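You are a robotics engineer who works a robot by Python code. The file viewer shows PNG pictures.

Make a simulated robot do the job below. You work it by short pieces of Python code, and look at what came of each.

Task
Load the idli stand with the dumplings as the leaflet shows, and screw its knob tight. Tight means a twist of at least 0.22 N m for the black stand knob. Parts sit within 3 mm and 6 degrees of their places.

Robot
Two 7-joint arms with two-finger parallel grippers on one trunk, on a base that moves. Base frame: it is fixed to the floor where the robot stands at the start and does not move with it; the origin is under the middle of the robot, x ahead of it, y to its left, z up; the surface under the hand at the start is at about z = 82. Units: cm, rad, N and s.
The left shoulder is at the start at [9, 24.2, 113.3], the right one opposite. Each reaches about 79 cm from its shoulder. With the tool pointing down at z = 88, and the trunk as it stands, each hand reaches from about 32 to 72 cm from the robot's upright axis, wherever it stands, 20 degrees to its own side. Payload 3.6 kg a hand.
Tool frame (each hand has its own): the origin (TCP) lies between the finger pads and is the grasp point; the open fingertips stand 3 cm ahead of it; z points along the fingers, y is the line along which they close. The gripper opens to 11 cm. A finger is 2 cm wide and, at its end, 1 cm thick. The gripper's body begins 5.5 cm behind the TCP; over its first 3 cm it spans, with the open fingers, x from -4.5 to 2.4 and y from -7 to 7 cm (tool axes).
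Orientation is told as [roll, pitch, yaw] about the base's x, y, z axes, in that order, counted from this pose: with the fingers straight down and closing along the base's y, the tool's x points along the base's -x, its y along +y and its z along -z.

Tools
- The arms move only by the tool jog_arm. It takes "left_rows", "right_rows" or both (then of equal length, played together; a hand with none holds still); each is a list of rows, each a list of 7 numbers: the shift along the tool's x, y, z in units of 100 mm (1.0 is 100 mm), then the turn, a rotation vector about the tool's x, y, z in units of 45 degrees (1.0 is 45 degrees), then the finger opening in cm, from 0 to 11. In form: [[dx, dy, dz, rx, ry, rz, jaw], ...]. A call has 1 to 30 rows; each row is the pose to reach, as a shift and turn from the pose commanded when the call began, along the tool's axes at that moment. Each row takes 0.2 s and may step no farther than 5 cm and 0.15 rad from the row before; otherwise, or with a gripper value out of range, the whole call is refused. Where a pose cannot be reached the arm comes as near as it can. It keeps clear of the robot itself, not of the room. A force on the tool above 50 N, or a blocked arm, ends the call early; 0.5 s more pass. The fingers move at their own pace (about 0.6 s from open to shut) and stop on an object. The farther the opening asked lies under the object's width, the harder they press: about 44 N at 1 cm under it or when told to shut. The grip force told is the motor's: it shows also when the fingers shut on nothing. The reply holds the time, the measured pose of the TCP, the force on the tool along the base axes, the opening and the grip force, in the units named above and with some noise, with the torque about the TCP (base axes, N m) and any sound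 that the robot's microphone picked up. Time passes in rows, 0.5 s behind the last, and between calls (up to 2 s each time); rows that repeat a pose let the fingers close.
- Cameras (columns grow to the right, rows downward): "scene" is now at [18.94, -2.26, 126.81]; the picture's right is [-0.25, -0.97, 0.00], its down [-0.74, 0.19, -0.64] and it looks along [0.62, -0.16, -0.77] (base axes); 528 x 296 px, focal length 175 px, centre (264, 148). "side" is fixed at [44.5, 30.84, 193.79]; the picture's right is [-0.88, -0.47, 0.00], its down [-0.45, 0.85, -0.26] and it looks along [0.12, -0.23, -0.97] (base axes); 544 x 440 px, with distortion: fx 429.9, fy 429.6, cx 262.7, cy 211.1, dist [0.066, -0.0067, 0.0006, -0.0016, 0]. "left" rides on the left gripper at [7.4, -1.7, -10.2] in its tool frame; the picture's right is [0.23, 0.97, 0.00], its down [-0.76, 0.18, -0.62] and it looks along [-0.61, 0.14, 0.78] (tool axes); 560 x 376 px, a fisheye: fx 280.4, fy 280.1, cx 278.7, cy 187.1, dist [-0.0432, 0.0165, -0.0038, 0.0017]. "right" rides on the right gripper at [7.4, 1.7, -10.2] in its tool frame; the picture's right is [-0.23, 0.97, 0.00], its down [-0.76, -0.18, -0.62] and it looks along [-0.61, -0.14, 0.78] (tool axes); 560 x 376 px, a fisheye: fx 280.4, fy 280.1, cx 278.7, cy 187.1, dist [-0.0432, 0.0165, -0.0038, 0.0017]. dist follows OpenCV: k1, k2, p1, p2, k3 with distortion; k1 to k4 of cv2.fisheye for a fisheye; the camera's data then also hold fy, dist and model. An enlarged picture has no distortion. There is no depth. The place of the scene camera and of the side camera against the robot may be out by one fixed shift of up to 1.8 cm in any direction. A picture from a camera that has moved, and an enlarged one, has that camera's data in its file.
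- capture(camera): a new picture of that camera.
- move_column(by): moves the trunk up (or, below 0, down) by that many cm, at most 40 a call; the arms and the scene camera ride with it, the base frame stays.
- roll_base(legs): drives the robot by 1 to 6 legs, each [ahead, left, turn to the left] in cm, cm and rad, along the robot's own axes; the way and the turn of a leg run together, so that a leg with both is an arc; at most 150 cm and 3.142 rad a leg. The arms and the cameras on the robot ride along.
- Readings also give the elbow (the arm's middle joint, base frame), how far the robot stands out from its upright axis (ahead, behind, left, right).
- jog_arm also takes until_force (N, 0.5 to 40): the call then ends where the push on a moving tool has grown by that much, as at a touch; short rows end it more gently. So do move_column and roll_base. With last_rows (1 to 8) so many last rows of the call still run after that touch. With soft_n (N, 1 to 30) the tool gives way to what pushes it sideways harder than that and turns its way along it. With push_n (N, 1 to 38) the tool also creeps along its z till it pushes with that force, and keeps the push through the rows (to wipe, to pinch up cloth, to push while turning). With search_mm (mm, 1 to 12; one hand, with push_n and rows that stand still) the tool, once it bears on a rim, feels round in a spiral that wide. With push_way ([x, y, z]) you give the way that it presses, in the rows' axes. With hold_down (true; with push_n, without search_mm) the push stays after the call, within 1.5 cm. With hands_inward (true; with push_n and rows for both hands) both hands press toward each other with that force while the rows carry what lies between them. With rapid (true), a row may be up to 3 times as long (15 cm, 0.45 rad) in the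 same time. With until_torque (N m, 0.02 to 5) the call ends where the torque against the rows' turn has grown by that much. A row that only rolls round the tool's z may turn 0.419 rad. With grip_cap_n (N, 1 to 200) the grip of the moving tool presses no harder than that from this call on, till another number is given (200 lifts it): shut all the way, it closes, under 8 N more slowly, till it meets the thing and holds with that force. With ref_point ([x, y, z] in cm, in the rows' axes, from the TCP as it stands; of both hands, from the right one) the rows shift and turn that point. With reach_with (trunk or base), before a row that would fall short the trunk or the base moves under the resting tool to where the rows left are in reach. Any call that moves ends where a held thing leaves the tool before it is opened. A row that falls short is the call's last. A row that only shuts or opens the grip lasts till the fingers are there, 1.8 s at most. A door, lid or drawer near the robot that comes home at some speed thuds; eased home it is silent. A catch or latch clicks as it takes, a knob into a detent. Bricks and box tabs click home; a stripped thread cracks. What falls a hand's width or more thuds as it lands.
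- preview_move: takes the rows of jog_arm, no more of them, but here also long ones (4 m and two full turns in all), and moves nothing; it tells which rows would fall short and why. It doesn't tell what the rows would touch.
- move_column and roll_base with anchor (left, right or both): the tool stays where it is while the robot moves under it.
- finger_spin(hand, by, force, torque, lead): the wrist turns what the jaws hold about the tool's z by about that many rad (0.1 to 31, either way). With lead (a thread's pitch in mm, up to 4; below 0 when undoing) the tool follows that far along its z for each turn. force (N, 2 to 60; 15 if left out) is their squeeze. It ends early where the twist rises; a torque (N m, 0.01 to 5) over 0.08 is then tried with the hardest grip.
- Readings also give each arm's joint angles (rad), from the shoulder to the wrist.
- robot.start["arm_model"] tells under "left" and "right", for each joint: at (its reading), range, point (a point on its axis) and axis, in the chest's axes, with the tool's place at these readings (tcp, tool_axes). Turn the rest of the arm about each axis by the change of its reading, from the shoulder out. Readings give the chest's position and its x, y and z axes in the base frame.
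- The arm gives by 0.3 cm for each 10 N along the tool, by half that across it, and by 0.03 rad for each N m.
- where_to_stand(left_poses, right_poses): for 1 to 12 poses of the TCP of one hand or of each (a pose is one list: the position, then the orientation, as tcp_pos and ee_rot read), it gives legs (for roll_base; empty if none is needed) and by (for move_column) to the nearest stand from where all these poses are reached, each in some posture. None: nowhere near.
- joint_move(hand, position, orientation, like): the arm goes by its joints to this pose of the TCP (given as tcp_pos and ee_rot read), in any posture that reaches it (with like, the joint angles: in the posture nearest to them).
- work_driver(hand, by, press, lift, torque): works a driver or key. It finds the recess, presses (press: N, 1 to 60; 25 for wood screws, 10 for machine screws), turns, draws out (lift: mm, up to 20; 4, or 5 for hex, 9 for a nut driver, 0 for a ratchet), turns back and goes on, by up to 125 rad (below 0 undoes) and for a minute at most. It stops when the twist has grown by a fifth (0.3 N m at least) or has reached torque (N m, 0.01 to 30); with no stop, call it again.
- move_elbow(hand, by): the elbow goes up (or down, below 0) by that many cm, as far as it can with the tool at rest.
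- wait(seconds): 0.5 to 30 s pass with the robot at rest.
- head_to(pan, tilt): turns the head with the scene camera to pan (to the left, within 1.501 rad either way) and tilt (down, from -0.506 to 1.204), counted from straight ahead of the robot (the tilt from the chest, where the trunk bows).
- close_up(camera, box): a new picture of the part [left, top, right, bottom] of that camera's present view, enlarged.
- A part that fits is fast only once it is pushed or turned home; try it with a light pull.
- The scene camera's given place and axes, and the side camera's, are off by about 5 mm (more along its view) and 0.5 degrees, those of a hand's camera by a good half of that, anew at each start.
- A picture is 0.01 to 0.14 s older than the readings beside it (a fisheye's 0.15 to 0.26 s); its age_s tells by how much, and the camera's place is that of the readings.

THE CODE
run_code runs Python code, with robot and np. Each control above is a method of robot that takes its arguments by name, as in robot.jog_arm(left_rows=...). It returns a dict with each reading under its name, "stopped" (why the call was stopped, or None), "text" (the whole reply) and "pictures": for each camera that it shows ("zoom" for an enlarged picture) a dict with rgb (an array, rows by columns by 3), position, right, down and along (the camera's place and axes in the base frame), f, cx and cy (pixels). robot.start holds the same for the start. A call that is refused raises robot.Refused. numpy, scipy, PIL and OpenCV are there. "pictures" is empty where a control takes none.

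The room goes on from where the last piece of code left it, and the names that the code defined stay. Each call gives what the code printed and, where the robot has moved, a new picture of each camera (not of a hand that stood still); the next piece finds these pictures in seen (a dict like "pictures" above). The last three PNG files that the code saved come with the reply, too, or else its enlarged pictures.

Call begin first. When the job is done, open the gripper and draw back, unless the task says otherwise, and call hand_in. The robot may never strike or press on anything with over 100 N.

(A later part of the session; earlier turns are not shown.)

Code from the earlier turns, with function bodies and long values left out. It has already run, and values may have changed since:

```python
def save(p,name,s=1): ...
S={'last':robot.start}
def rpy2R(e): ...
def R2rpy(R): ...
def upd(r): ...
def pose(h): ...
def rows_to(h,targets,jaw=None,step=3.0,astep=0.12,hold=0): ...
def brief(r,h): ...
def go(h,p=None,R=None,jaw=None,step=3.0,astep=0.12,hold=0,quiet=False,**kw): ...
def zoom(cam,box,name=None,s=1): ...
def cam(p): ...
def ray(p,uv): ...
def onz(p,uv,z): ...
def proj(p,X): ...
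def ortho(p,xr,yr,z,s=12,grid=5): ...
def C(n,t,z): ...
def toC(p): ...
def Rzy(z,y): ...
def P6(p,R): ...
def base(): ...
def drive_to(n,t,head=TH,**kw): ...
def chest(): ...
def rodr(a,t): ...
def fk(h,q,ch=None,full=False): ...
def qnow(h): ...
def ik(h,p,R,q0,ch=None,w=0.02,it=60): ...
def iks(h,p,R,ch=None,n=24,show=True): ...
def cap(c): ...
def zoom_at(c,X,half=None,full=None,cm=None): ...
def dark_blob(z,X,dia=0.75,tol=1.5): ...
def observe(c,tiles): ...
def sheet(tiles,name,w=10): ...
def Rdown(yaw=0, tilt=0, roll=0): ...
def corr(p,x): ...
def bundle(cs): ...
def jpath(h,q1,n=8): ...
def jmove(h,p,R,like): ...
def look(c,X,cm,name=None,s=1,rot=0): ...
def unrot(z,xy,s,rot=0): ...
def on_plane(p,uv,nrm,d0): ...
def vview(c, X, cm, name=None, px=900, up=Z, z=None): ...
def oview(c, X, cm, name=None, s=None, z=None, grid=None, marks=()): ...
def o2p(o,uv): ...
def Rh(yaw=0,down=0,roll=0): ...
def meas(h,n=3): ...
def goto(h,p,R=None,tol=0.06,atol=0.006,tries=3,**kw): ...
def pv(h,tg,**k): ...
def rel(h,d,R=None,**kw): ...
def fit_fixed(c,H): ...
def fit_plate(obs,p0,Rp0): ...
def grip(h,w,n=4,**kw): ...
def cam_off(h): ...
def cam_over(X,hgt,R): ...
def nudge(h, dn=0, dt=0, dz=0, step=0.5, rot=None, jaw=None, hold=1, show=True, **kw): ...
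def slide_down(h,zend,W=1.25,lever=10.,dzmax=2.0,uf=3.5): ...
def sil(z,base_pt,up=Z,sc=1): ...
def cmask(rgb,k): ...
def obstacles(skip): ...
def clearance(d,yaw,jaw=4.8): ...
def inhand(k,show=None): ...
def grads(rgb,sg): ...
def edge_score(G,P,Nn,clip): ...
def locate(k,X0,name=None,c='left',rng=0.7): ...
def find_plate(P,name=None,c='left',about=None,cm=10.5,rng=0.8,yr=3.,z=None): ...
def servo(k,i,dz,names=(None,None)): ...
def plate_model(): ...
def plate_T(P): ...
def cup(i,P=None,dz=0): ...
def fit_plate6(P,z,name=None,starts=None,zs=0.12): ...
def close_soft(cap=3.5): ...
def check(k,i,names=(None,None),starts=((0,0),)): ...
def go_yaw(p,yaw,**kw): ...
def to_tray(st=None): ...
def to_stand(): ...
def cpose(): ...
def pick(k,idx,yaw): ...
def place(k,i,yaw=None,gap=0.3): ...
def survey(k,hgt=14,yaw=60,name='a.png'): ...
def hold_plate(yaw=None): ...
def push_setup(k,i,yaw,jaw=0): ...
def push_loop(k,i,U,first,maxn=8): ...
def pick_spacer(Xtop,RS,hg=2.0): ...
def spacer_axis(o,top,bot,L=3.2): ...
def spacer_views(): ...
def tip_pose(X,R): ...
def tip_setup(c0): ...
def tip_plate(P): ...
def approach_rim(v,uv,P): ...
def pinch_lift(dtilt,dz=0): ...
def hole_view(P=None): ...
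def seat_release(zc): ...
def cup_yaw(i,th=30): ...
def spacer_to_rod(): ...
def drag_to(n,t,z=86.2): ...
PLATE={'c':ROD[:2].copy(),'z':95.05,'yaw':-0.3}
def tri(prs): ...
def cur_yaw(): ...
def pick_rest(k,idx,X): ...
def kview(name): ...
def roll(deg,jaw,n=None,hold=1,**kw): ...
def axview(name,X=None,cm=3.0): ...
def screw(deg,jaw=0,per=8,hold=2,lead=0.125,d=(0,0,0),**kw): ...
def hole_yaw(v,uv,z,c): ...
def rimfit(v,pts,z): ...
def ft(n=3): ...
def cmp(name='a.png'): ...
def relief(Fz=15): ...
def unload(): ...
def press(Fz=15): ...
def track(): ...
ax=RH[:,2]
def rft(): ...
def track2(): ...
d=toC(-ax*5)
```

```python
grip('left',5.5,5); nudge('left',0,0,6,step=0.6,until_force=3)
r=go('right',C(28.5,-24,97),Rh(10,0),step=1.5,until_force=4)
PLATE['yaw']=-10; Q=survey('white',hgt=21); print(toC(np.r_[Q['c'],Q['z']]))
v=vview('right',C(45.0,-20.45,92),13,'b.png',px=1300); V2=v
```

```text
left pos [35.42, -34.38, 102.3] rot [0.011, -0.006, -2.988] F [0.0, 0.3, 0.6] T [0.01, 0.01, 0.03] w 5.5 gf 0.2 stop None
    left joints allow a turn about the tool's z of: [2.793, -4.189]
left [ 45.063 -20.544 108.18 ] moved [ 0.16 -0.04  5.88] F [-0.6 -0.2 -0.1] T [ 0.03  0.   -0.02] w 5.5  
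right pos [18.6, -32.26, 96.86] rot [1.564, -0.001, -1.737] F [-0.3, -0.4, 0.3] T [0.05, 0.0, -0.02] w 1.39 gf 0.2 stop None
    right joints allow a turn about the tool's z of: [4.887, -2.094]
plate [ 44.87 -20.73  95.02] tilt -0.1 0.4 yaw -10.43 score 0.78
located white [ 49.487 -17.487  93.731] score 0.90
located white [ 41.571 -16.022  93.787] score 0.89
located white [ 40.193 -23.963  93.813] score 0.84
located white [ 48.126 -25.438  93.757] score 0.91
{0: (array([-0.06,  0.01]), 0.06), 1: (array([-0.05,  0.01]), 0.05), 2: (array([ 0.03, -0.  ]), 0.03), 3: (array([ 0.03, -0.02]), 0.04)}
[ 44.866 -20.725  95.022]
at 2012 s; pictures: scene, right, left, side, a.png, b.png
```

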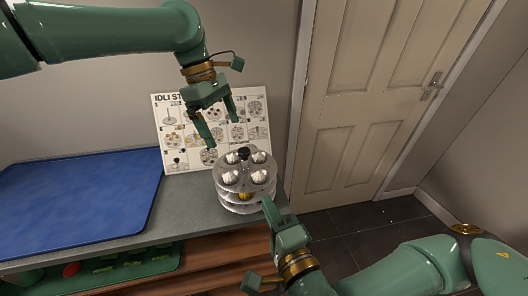

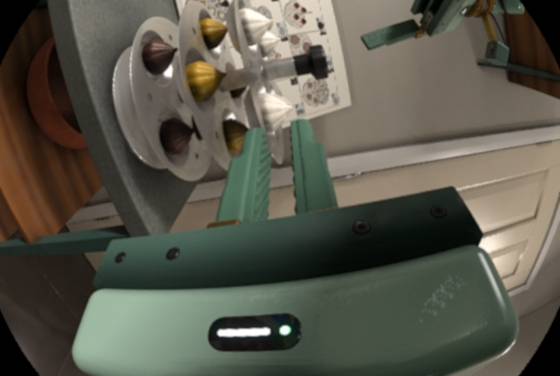

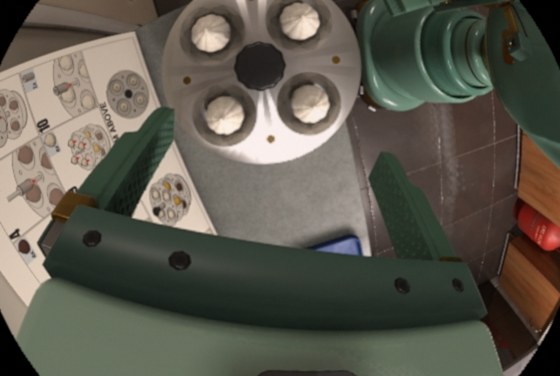

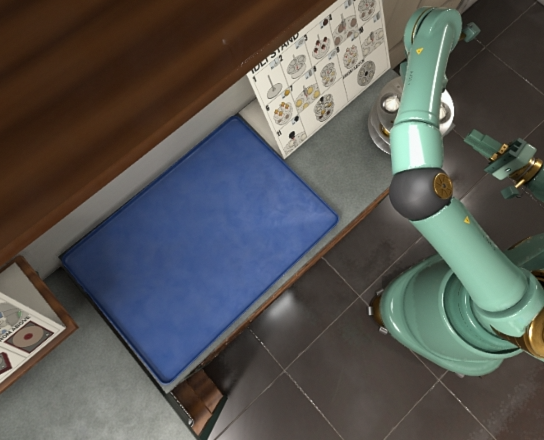

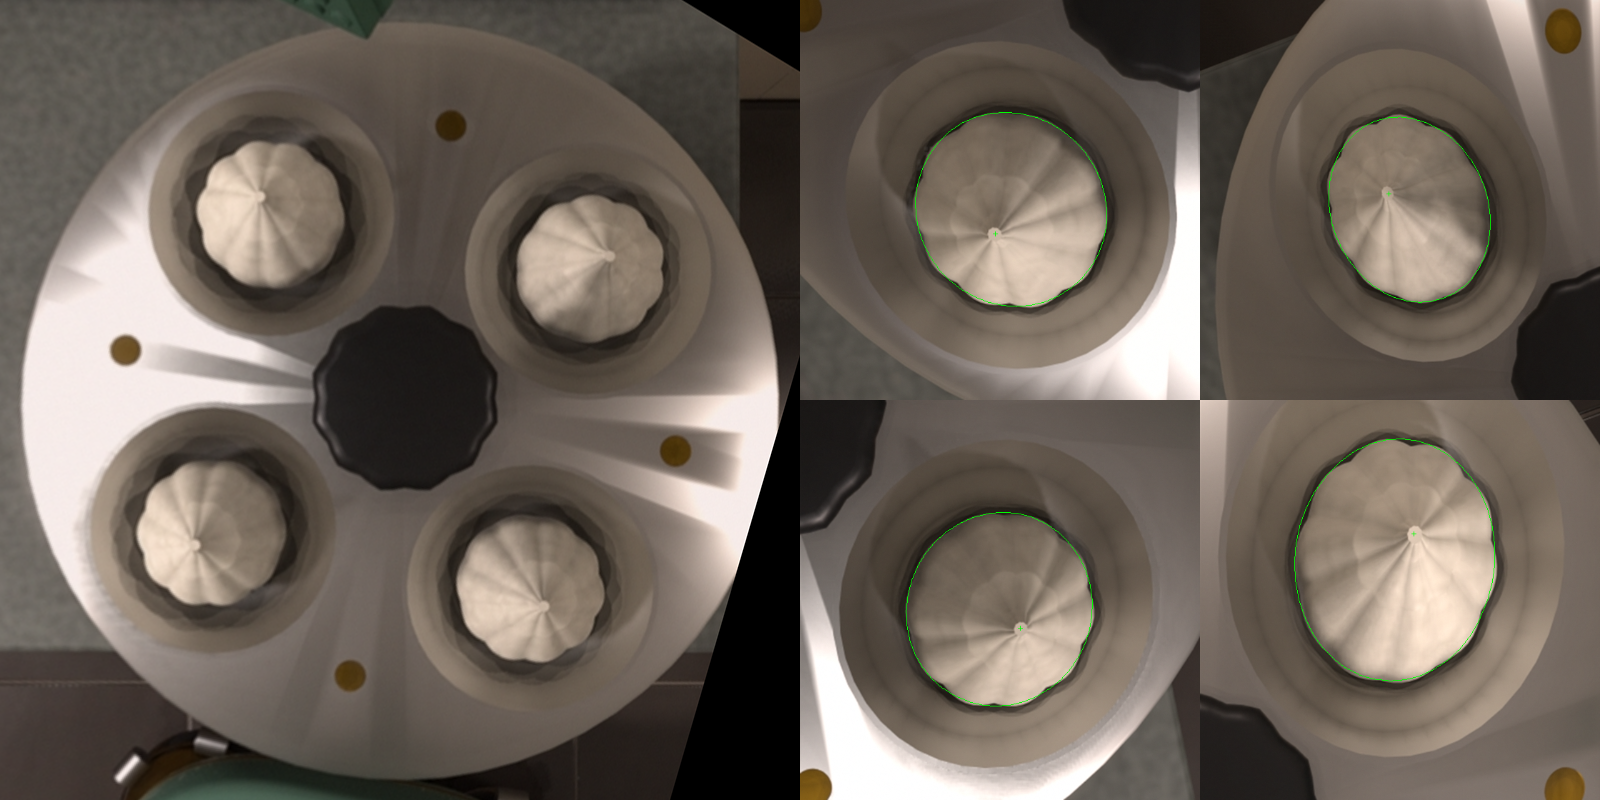

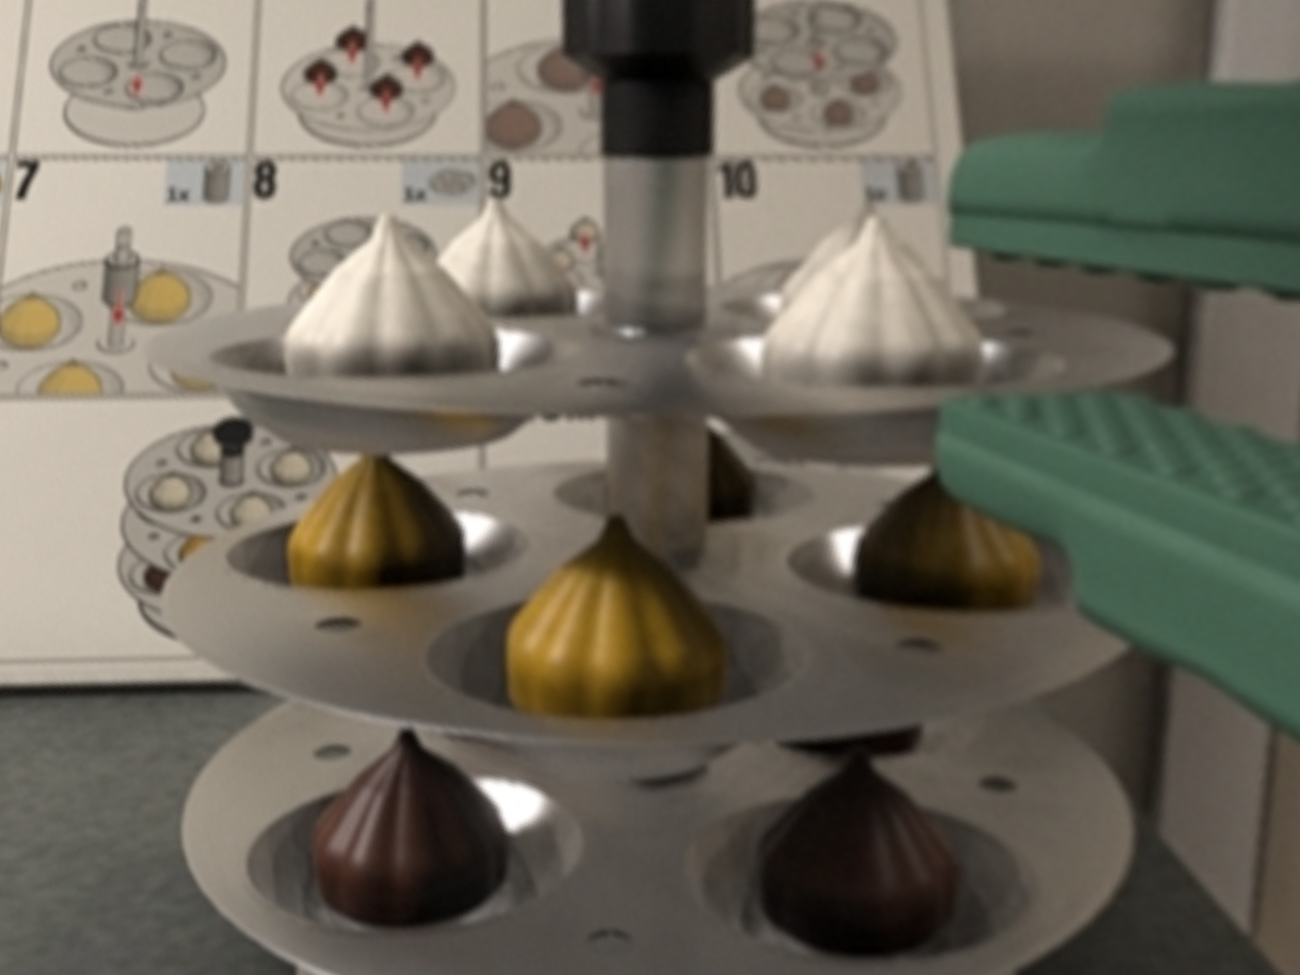

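```python
def pos(uv,z): return toC(onz(V2,uv,z))[:2]
def ang(a,b): d=a-b; return np.degrees(np.arctan2(d[1],d[0]))
m=[pos(u,90.45) for u in ((338,624),(919,645),(471,493))]; b=[pos(u,85.85) for u in ((332,752),(997,784),(609,938))]
print('mid yaw',(ang(m[0],m[1])+45)%90,(ang(m[2],m[1]))%90,np.linalg.norm(m[2]-m[1]))
cb=(b[0]+b[1])/2; print('bot yaw',(ang(b[0],b[1])+45)%90-45,(ang(b[2],cb)+45)%90-45,np.linalg.norm(b[0]-b[1]),cb)
# lower dumplings: sideways offset of each from its cup's rim
for nm,z,cl,cr,dl,dr in (('yellow near',90.45,(428,655),(808,660),(506,655),(724,660)),('yellow left',90.45,(226,556),(526,540),(288,556),(464,540)),('brown left',85.85,(247,865),(581,840),(313,855),(508,845)),('brown right',85.85,(688,868),(1030,895),(761,880),(958,885))):
    print(nm,'%.2f cm'%(((dl[0]+dr[0])-(cl[0]+cr[0]))/2/(cr[0]-cl[0])*6.12))
p,R=pose('left'); go('left',np.r_[p[:2],116],R,quiet=True,step=2); go('left',C(36,8,114),Rdown(0),jaw=8)
r=go('right',C(27,-33,97),Rh(10,0),step=1.5,until_force=5); r=go('right',C(24,-42,97),Rh(0,0),jaw=6,step=2,until_force=5)
upd(robot.wait(seconds=2)); look('scene',C(45,-20.5,92),18,'a.png',1.5); look('side',C(45,-20.5,92),16,'b.png',1.5);
```

```text
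mid yaw 35.36232091165172 35.074507804926206 14.332587337379934
bot yaw -9.937558866340424 -9.884921910285811 14.142506532164072 [ 45.309 -20.593]
yellow near -0.05 cm
yellow left 0.00 cm
brown left -0.06 cm
brown right 0.01 cm
left pos [36.55, -4.5, 114.01] rot [0.0, 0.003, -0.342] F [0.5, -0.1, -0.3] T [-0.03, 0.0, 0.05] w 7.92 gf 0.0 stop None
    left joints allow a turn about the tool's z of: [4.887, -1.571]
right pos [14.6, -40.02, 97.11] rot [1.577, 0.003, -1.738] F [-0.5, 0.8, -1.1] T [0.0, -0.01, -0.03] w 1.39 gf 0.0 stop None
    right joints allow a turn about the tool's z of: [6.283, -1.222]
right pos [12.84, -42.49, 96.94] rot [1.571, -0.002, -1.789] F [0.4, -0.7, 0.4] T [-0.01, 0.0, -0.03] w 6.0 gf 0.1 stop None
    right hand out of reach, approached as far as the arm can: row 2 (row 2: joint 4 at its end (1 is at the shoulder); short by 1.1 cm and 0.017 rad) | right joints allow a turn about the tool's z of: [6.283, -1.222]
at 2023 s; pictures: scene, right, left, side, a.png, b.png
```

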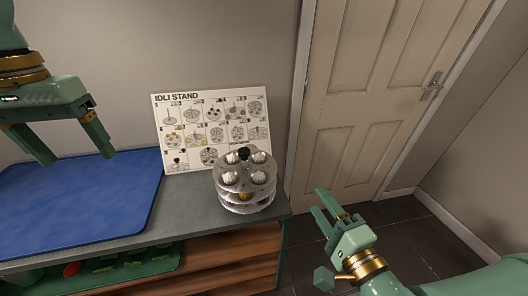

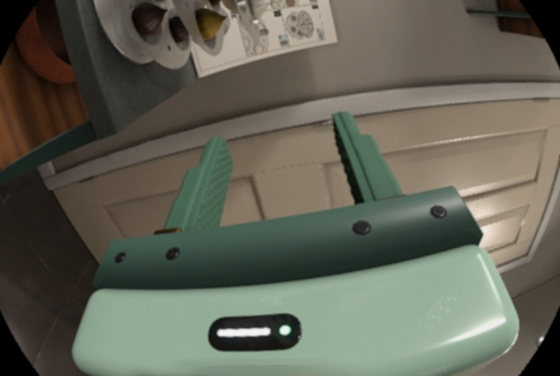

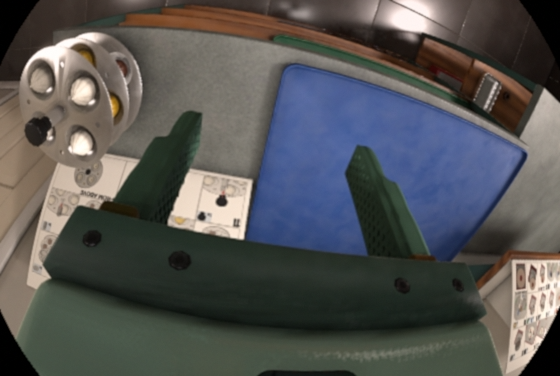

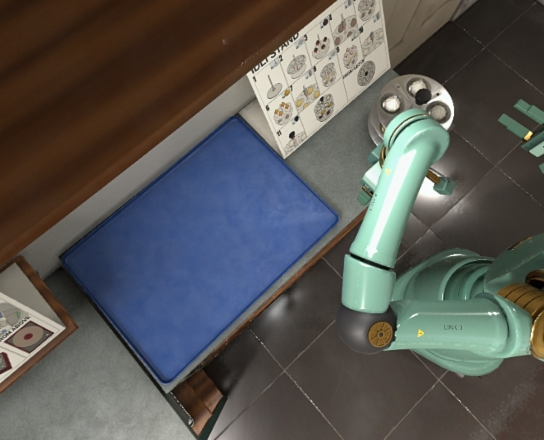

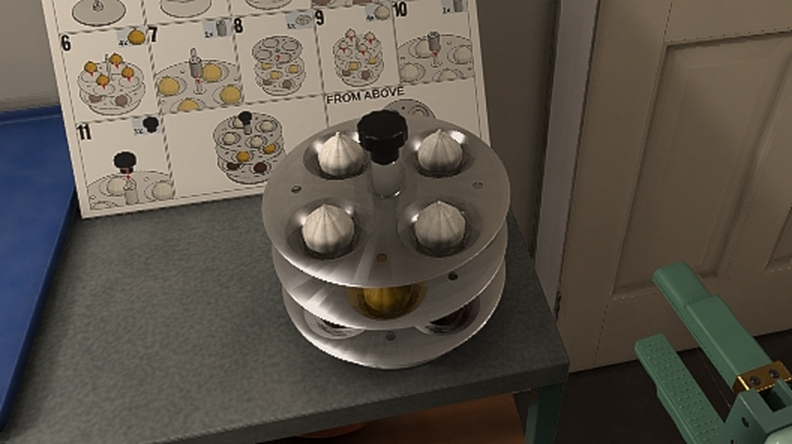

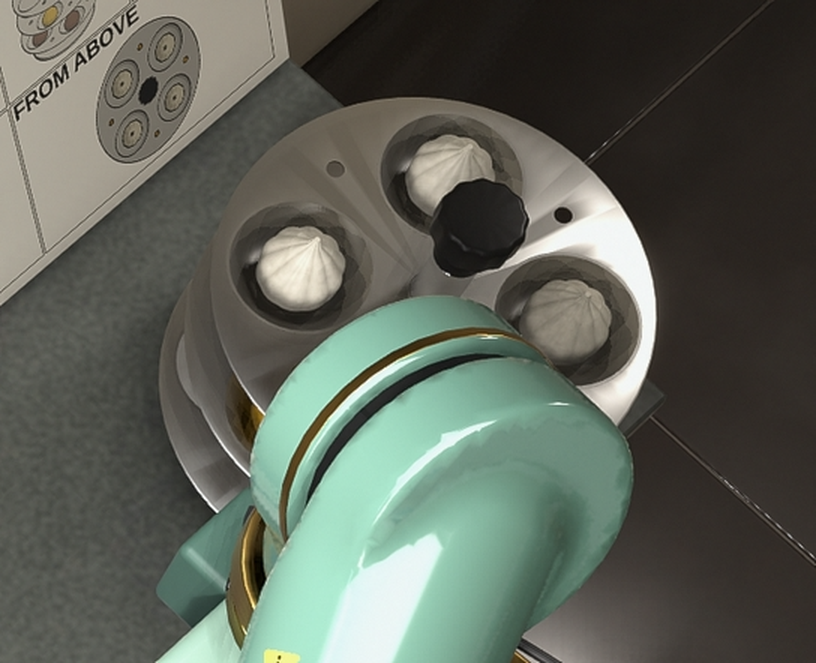

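Request:
hand_in()

```text
Handed in.
```

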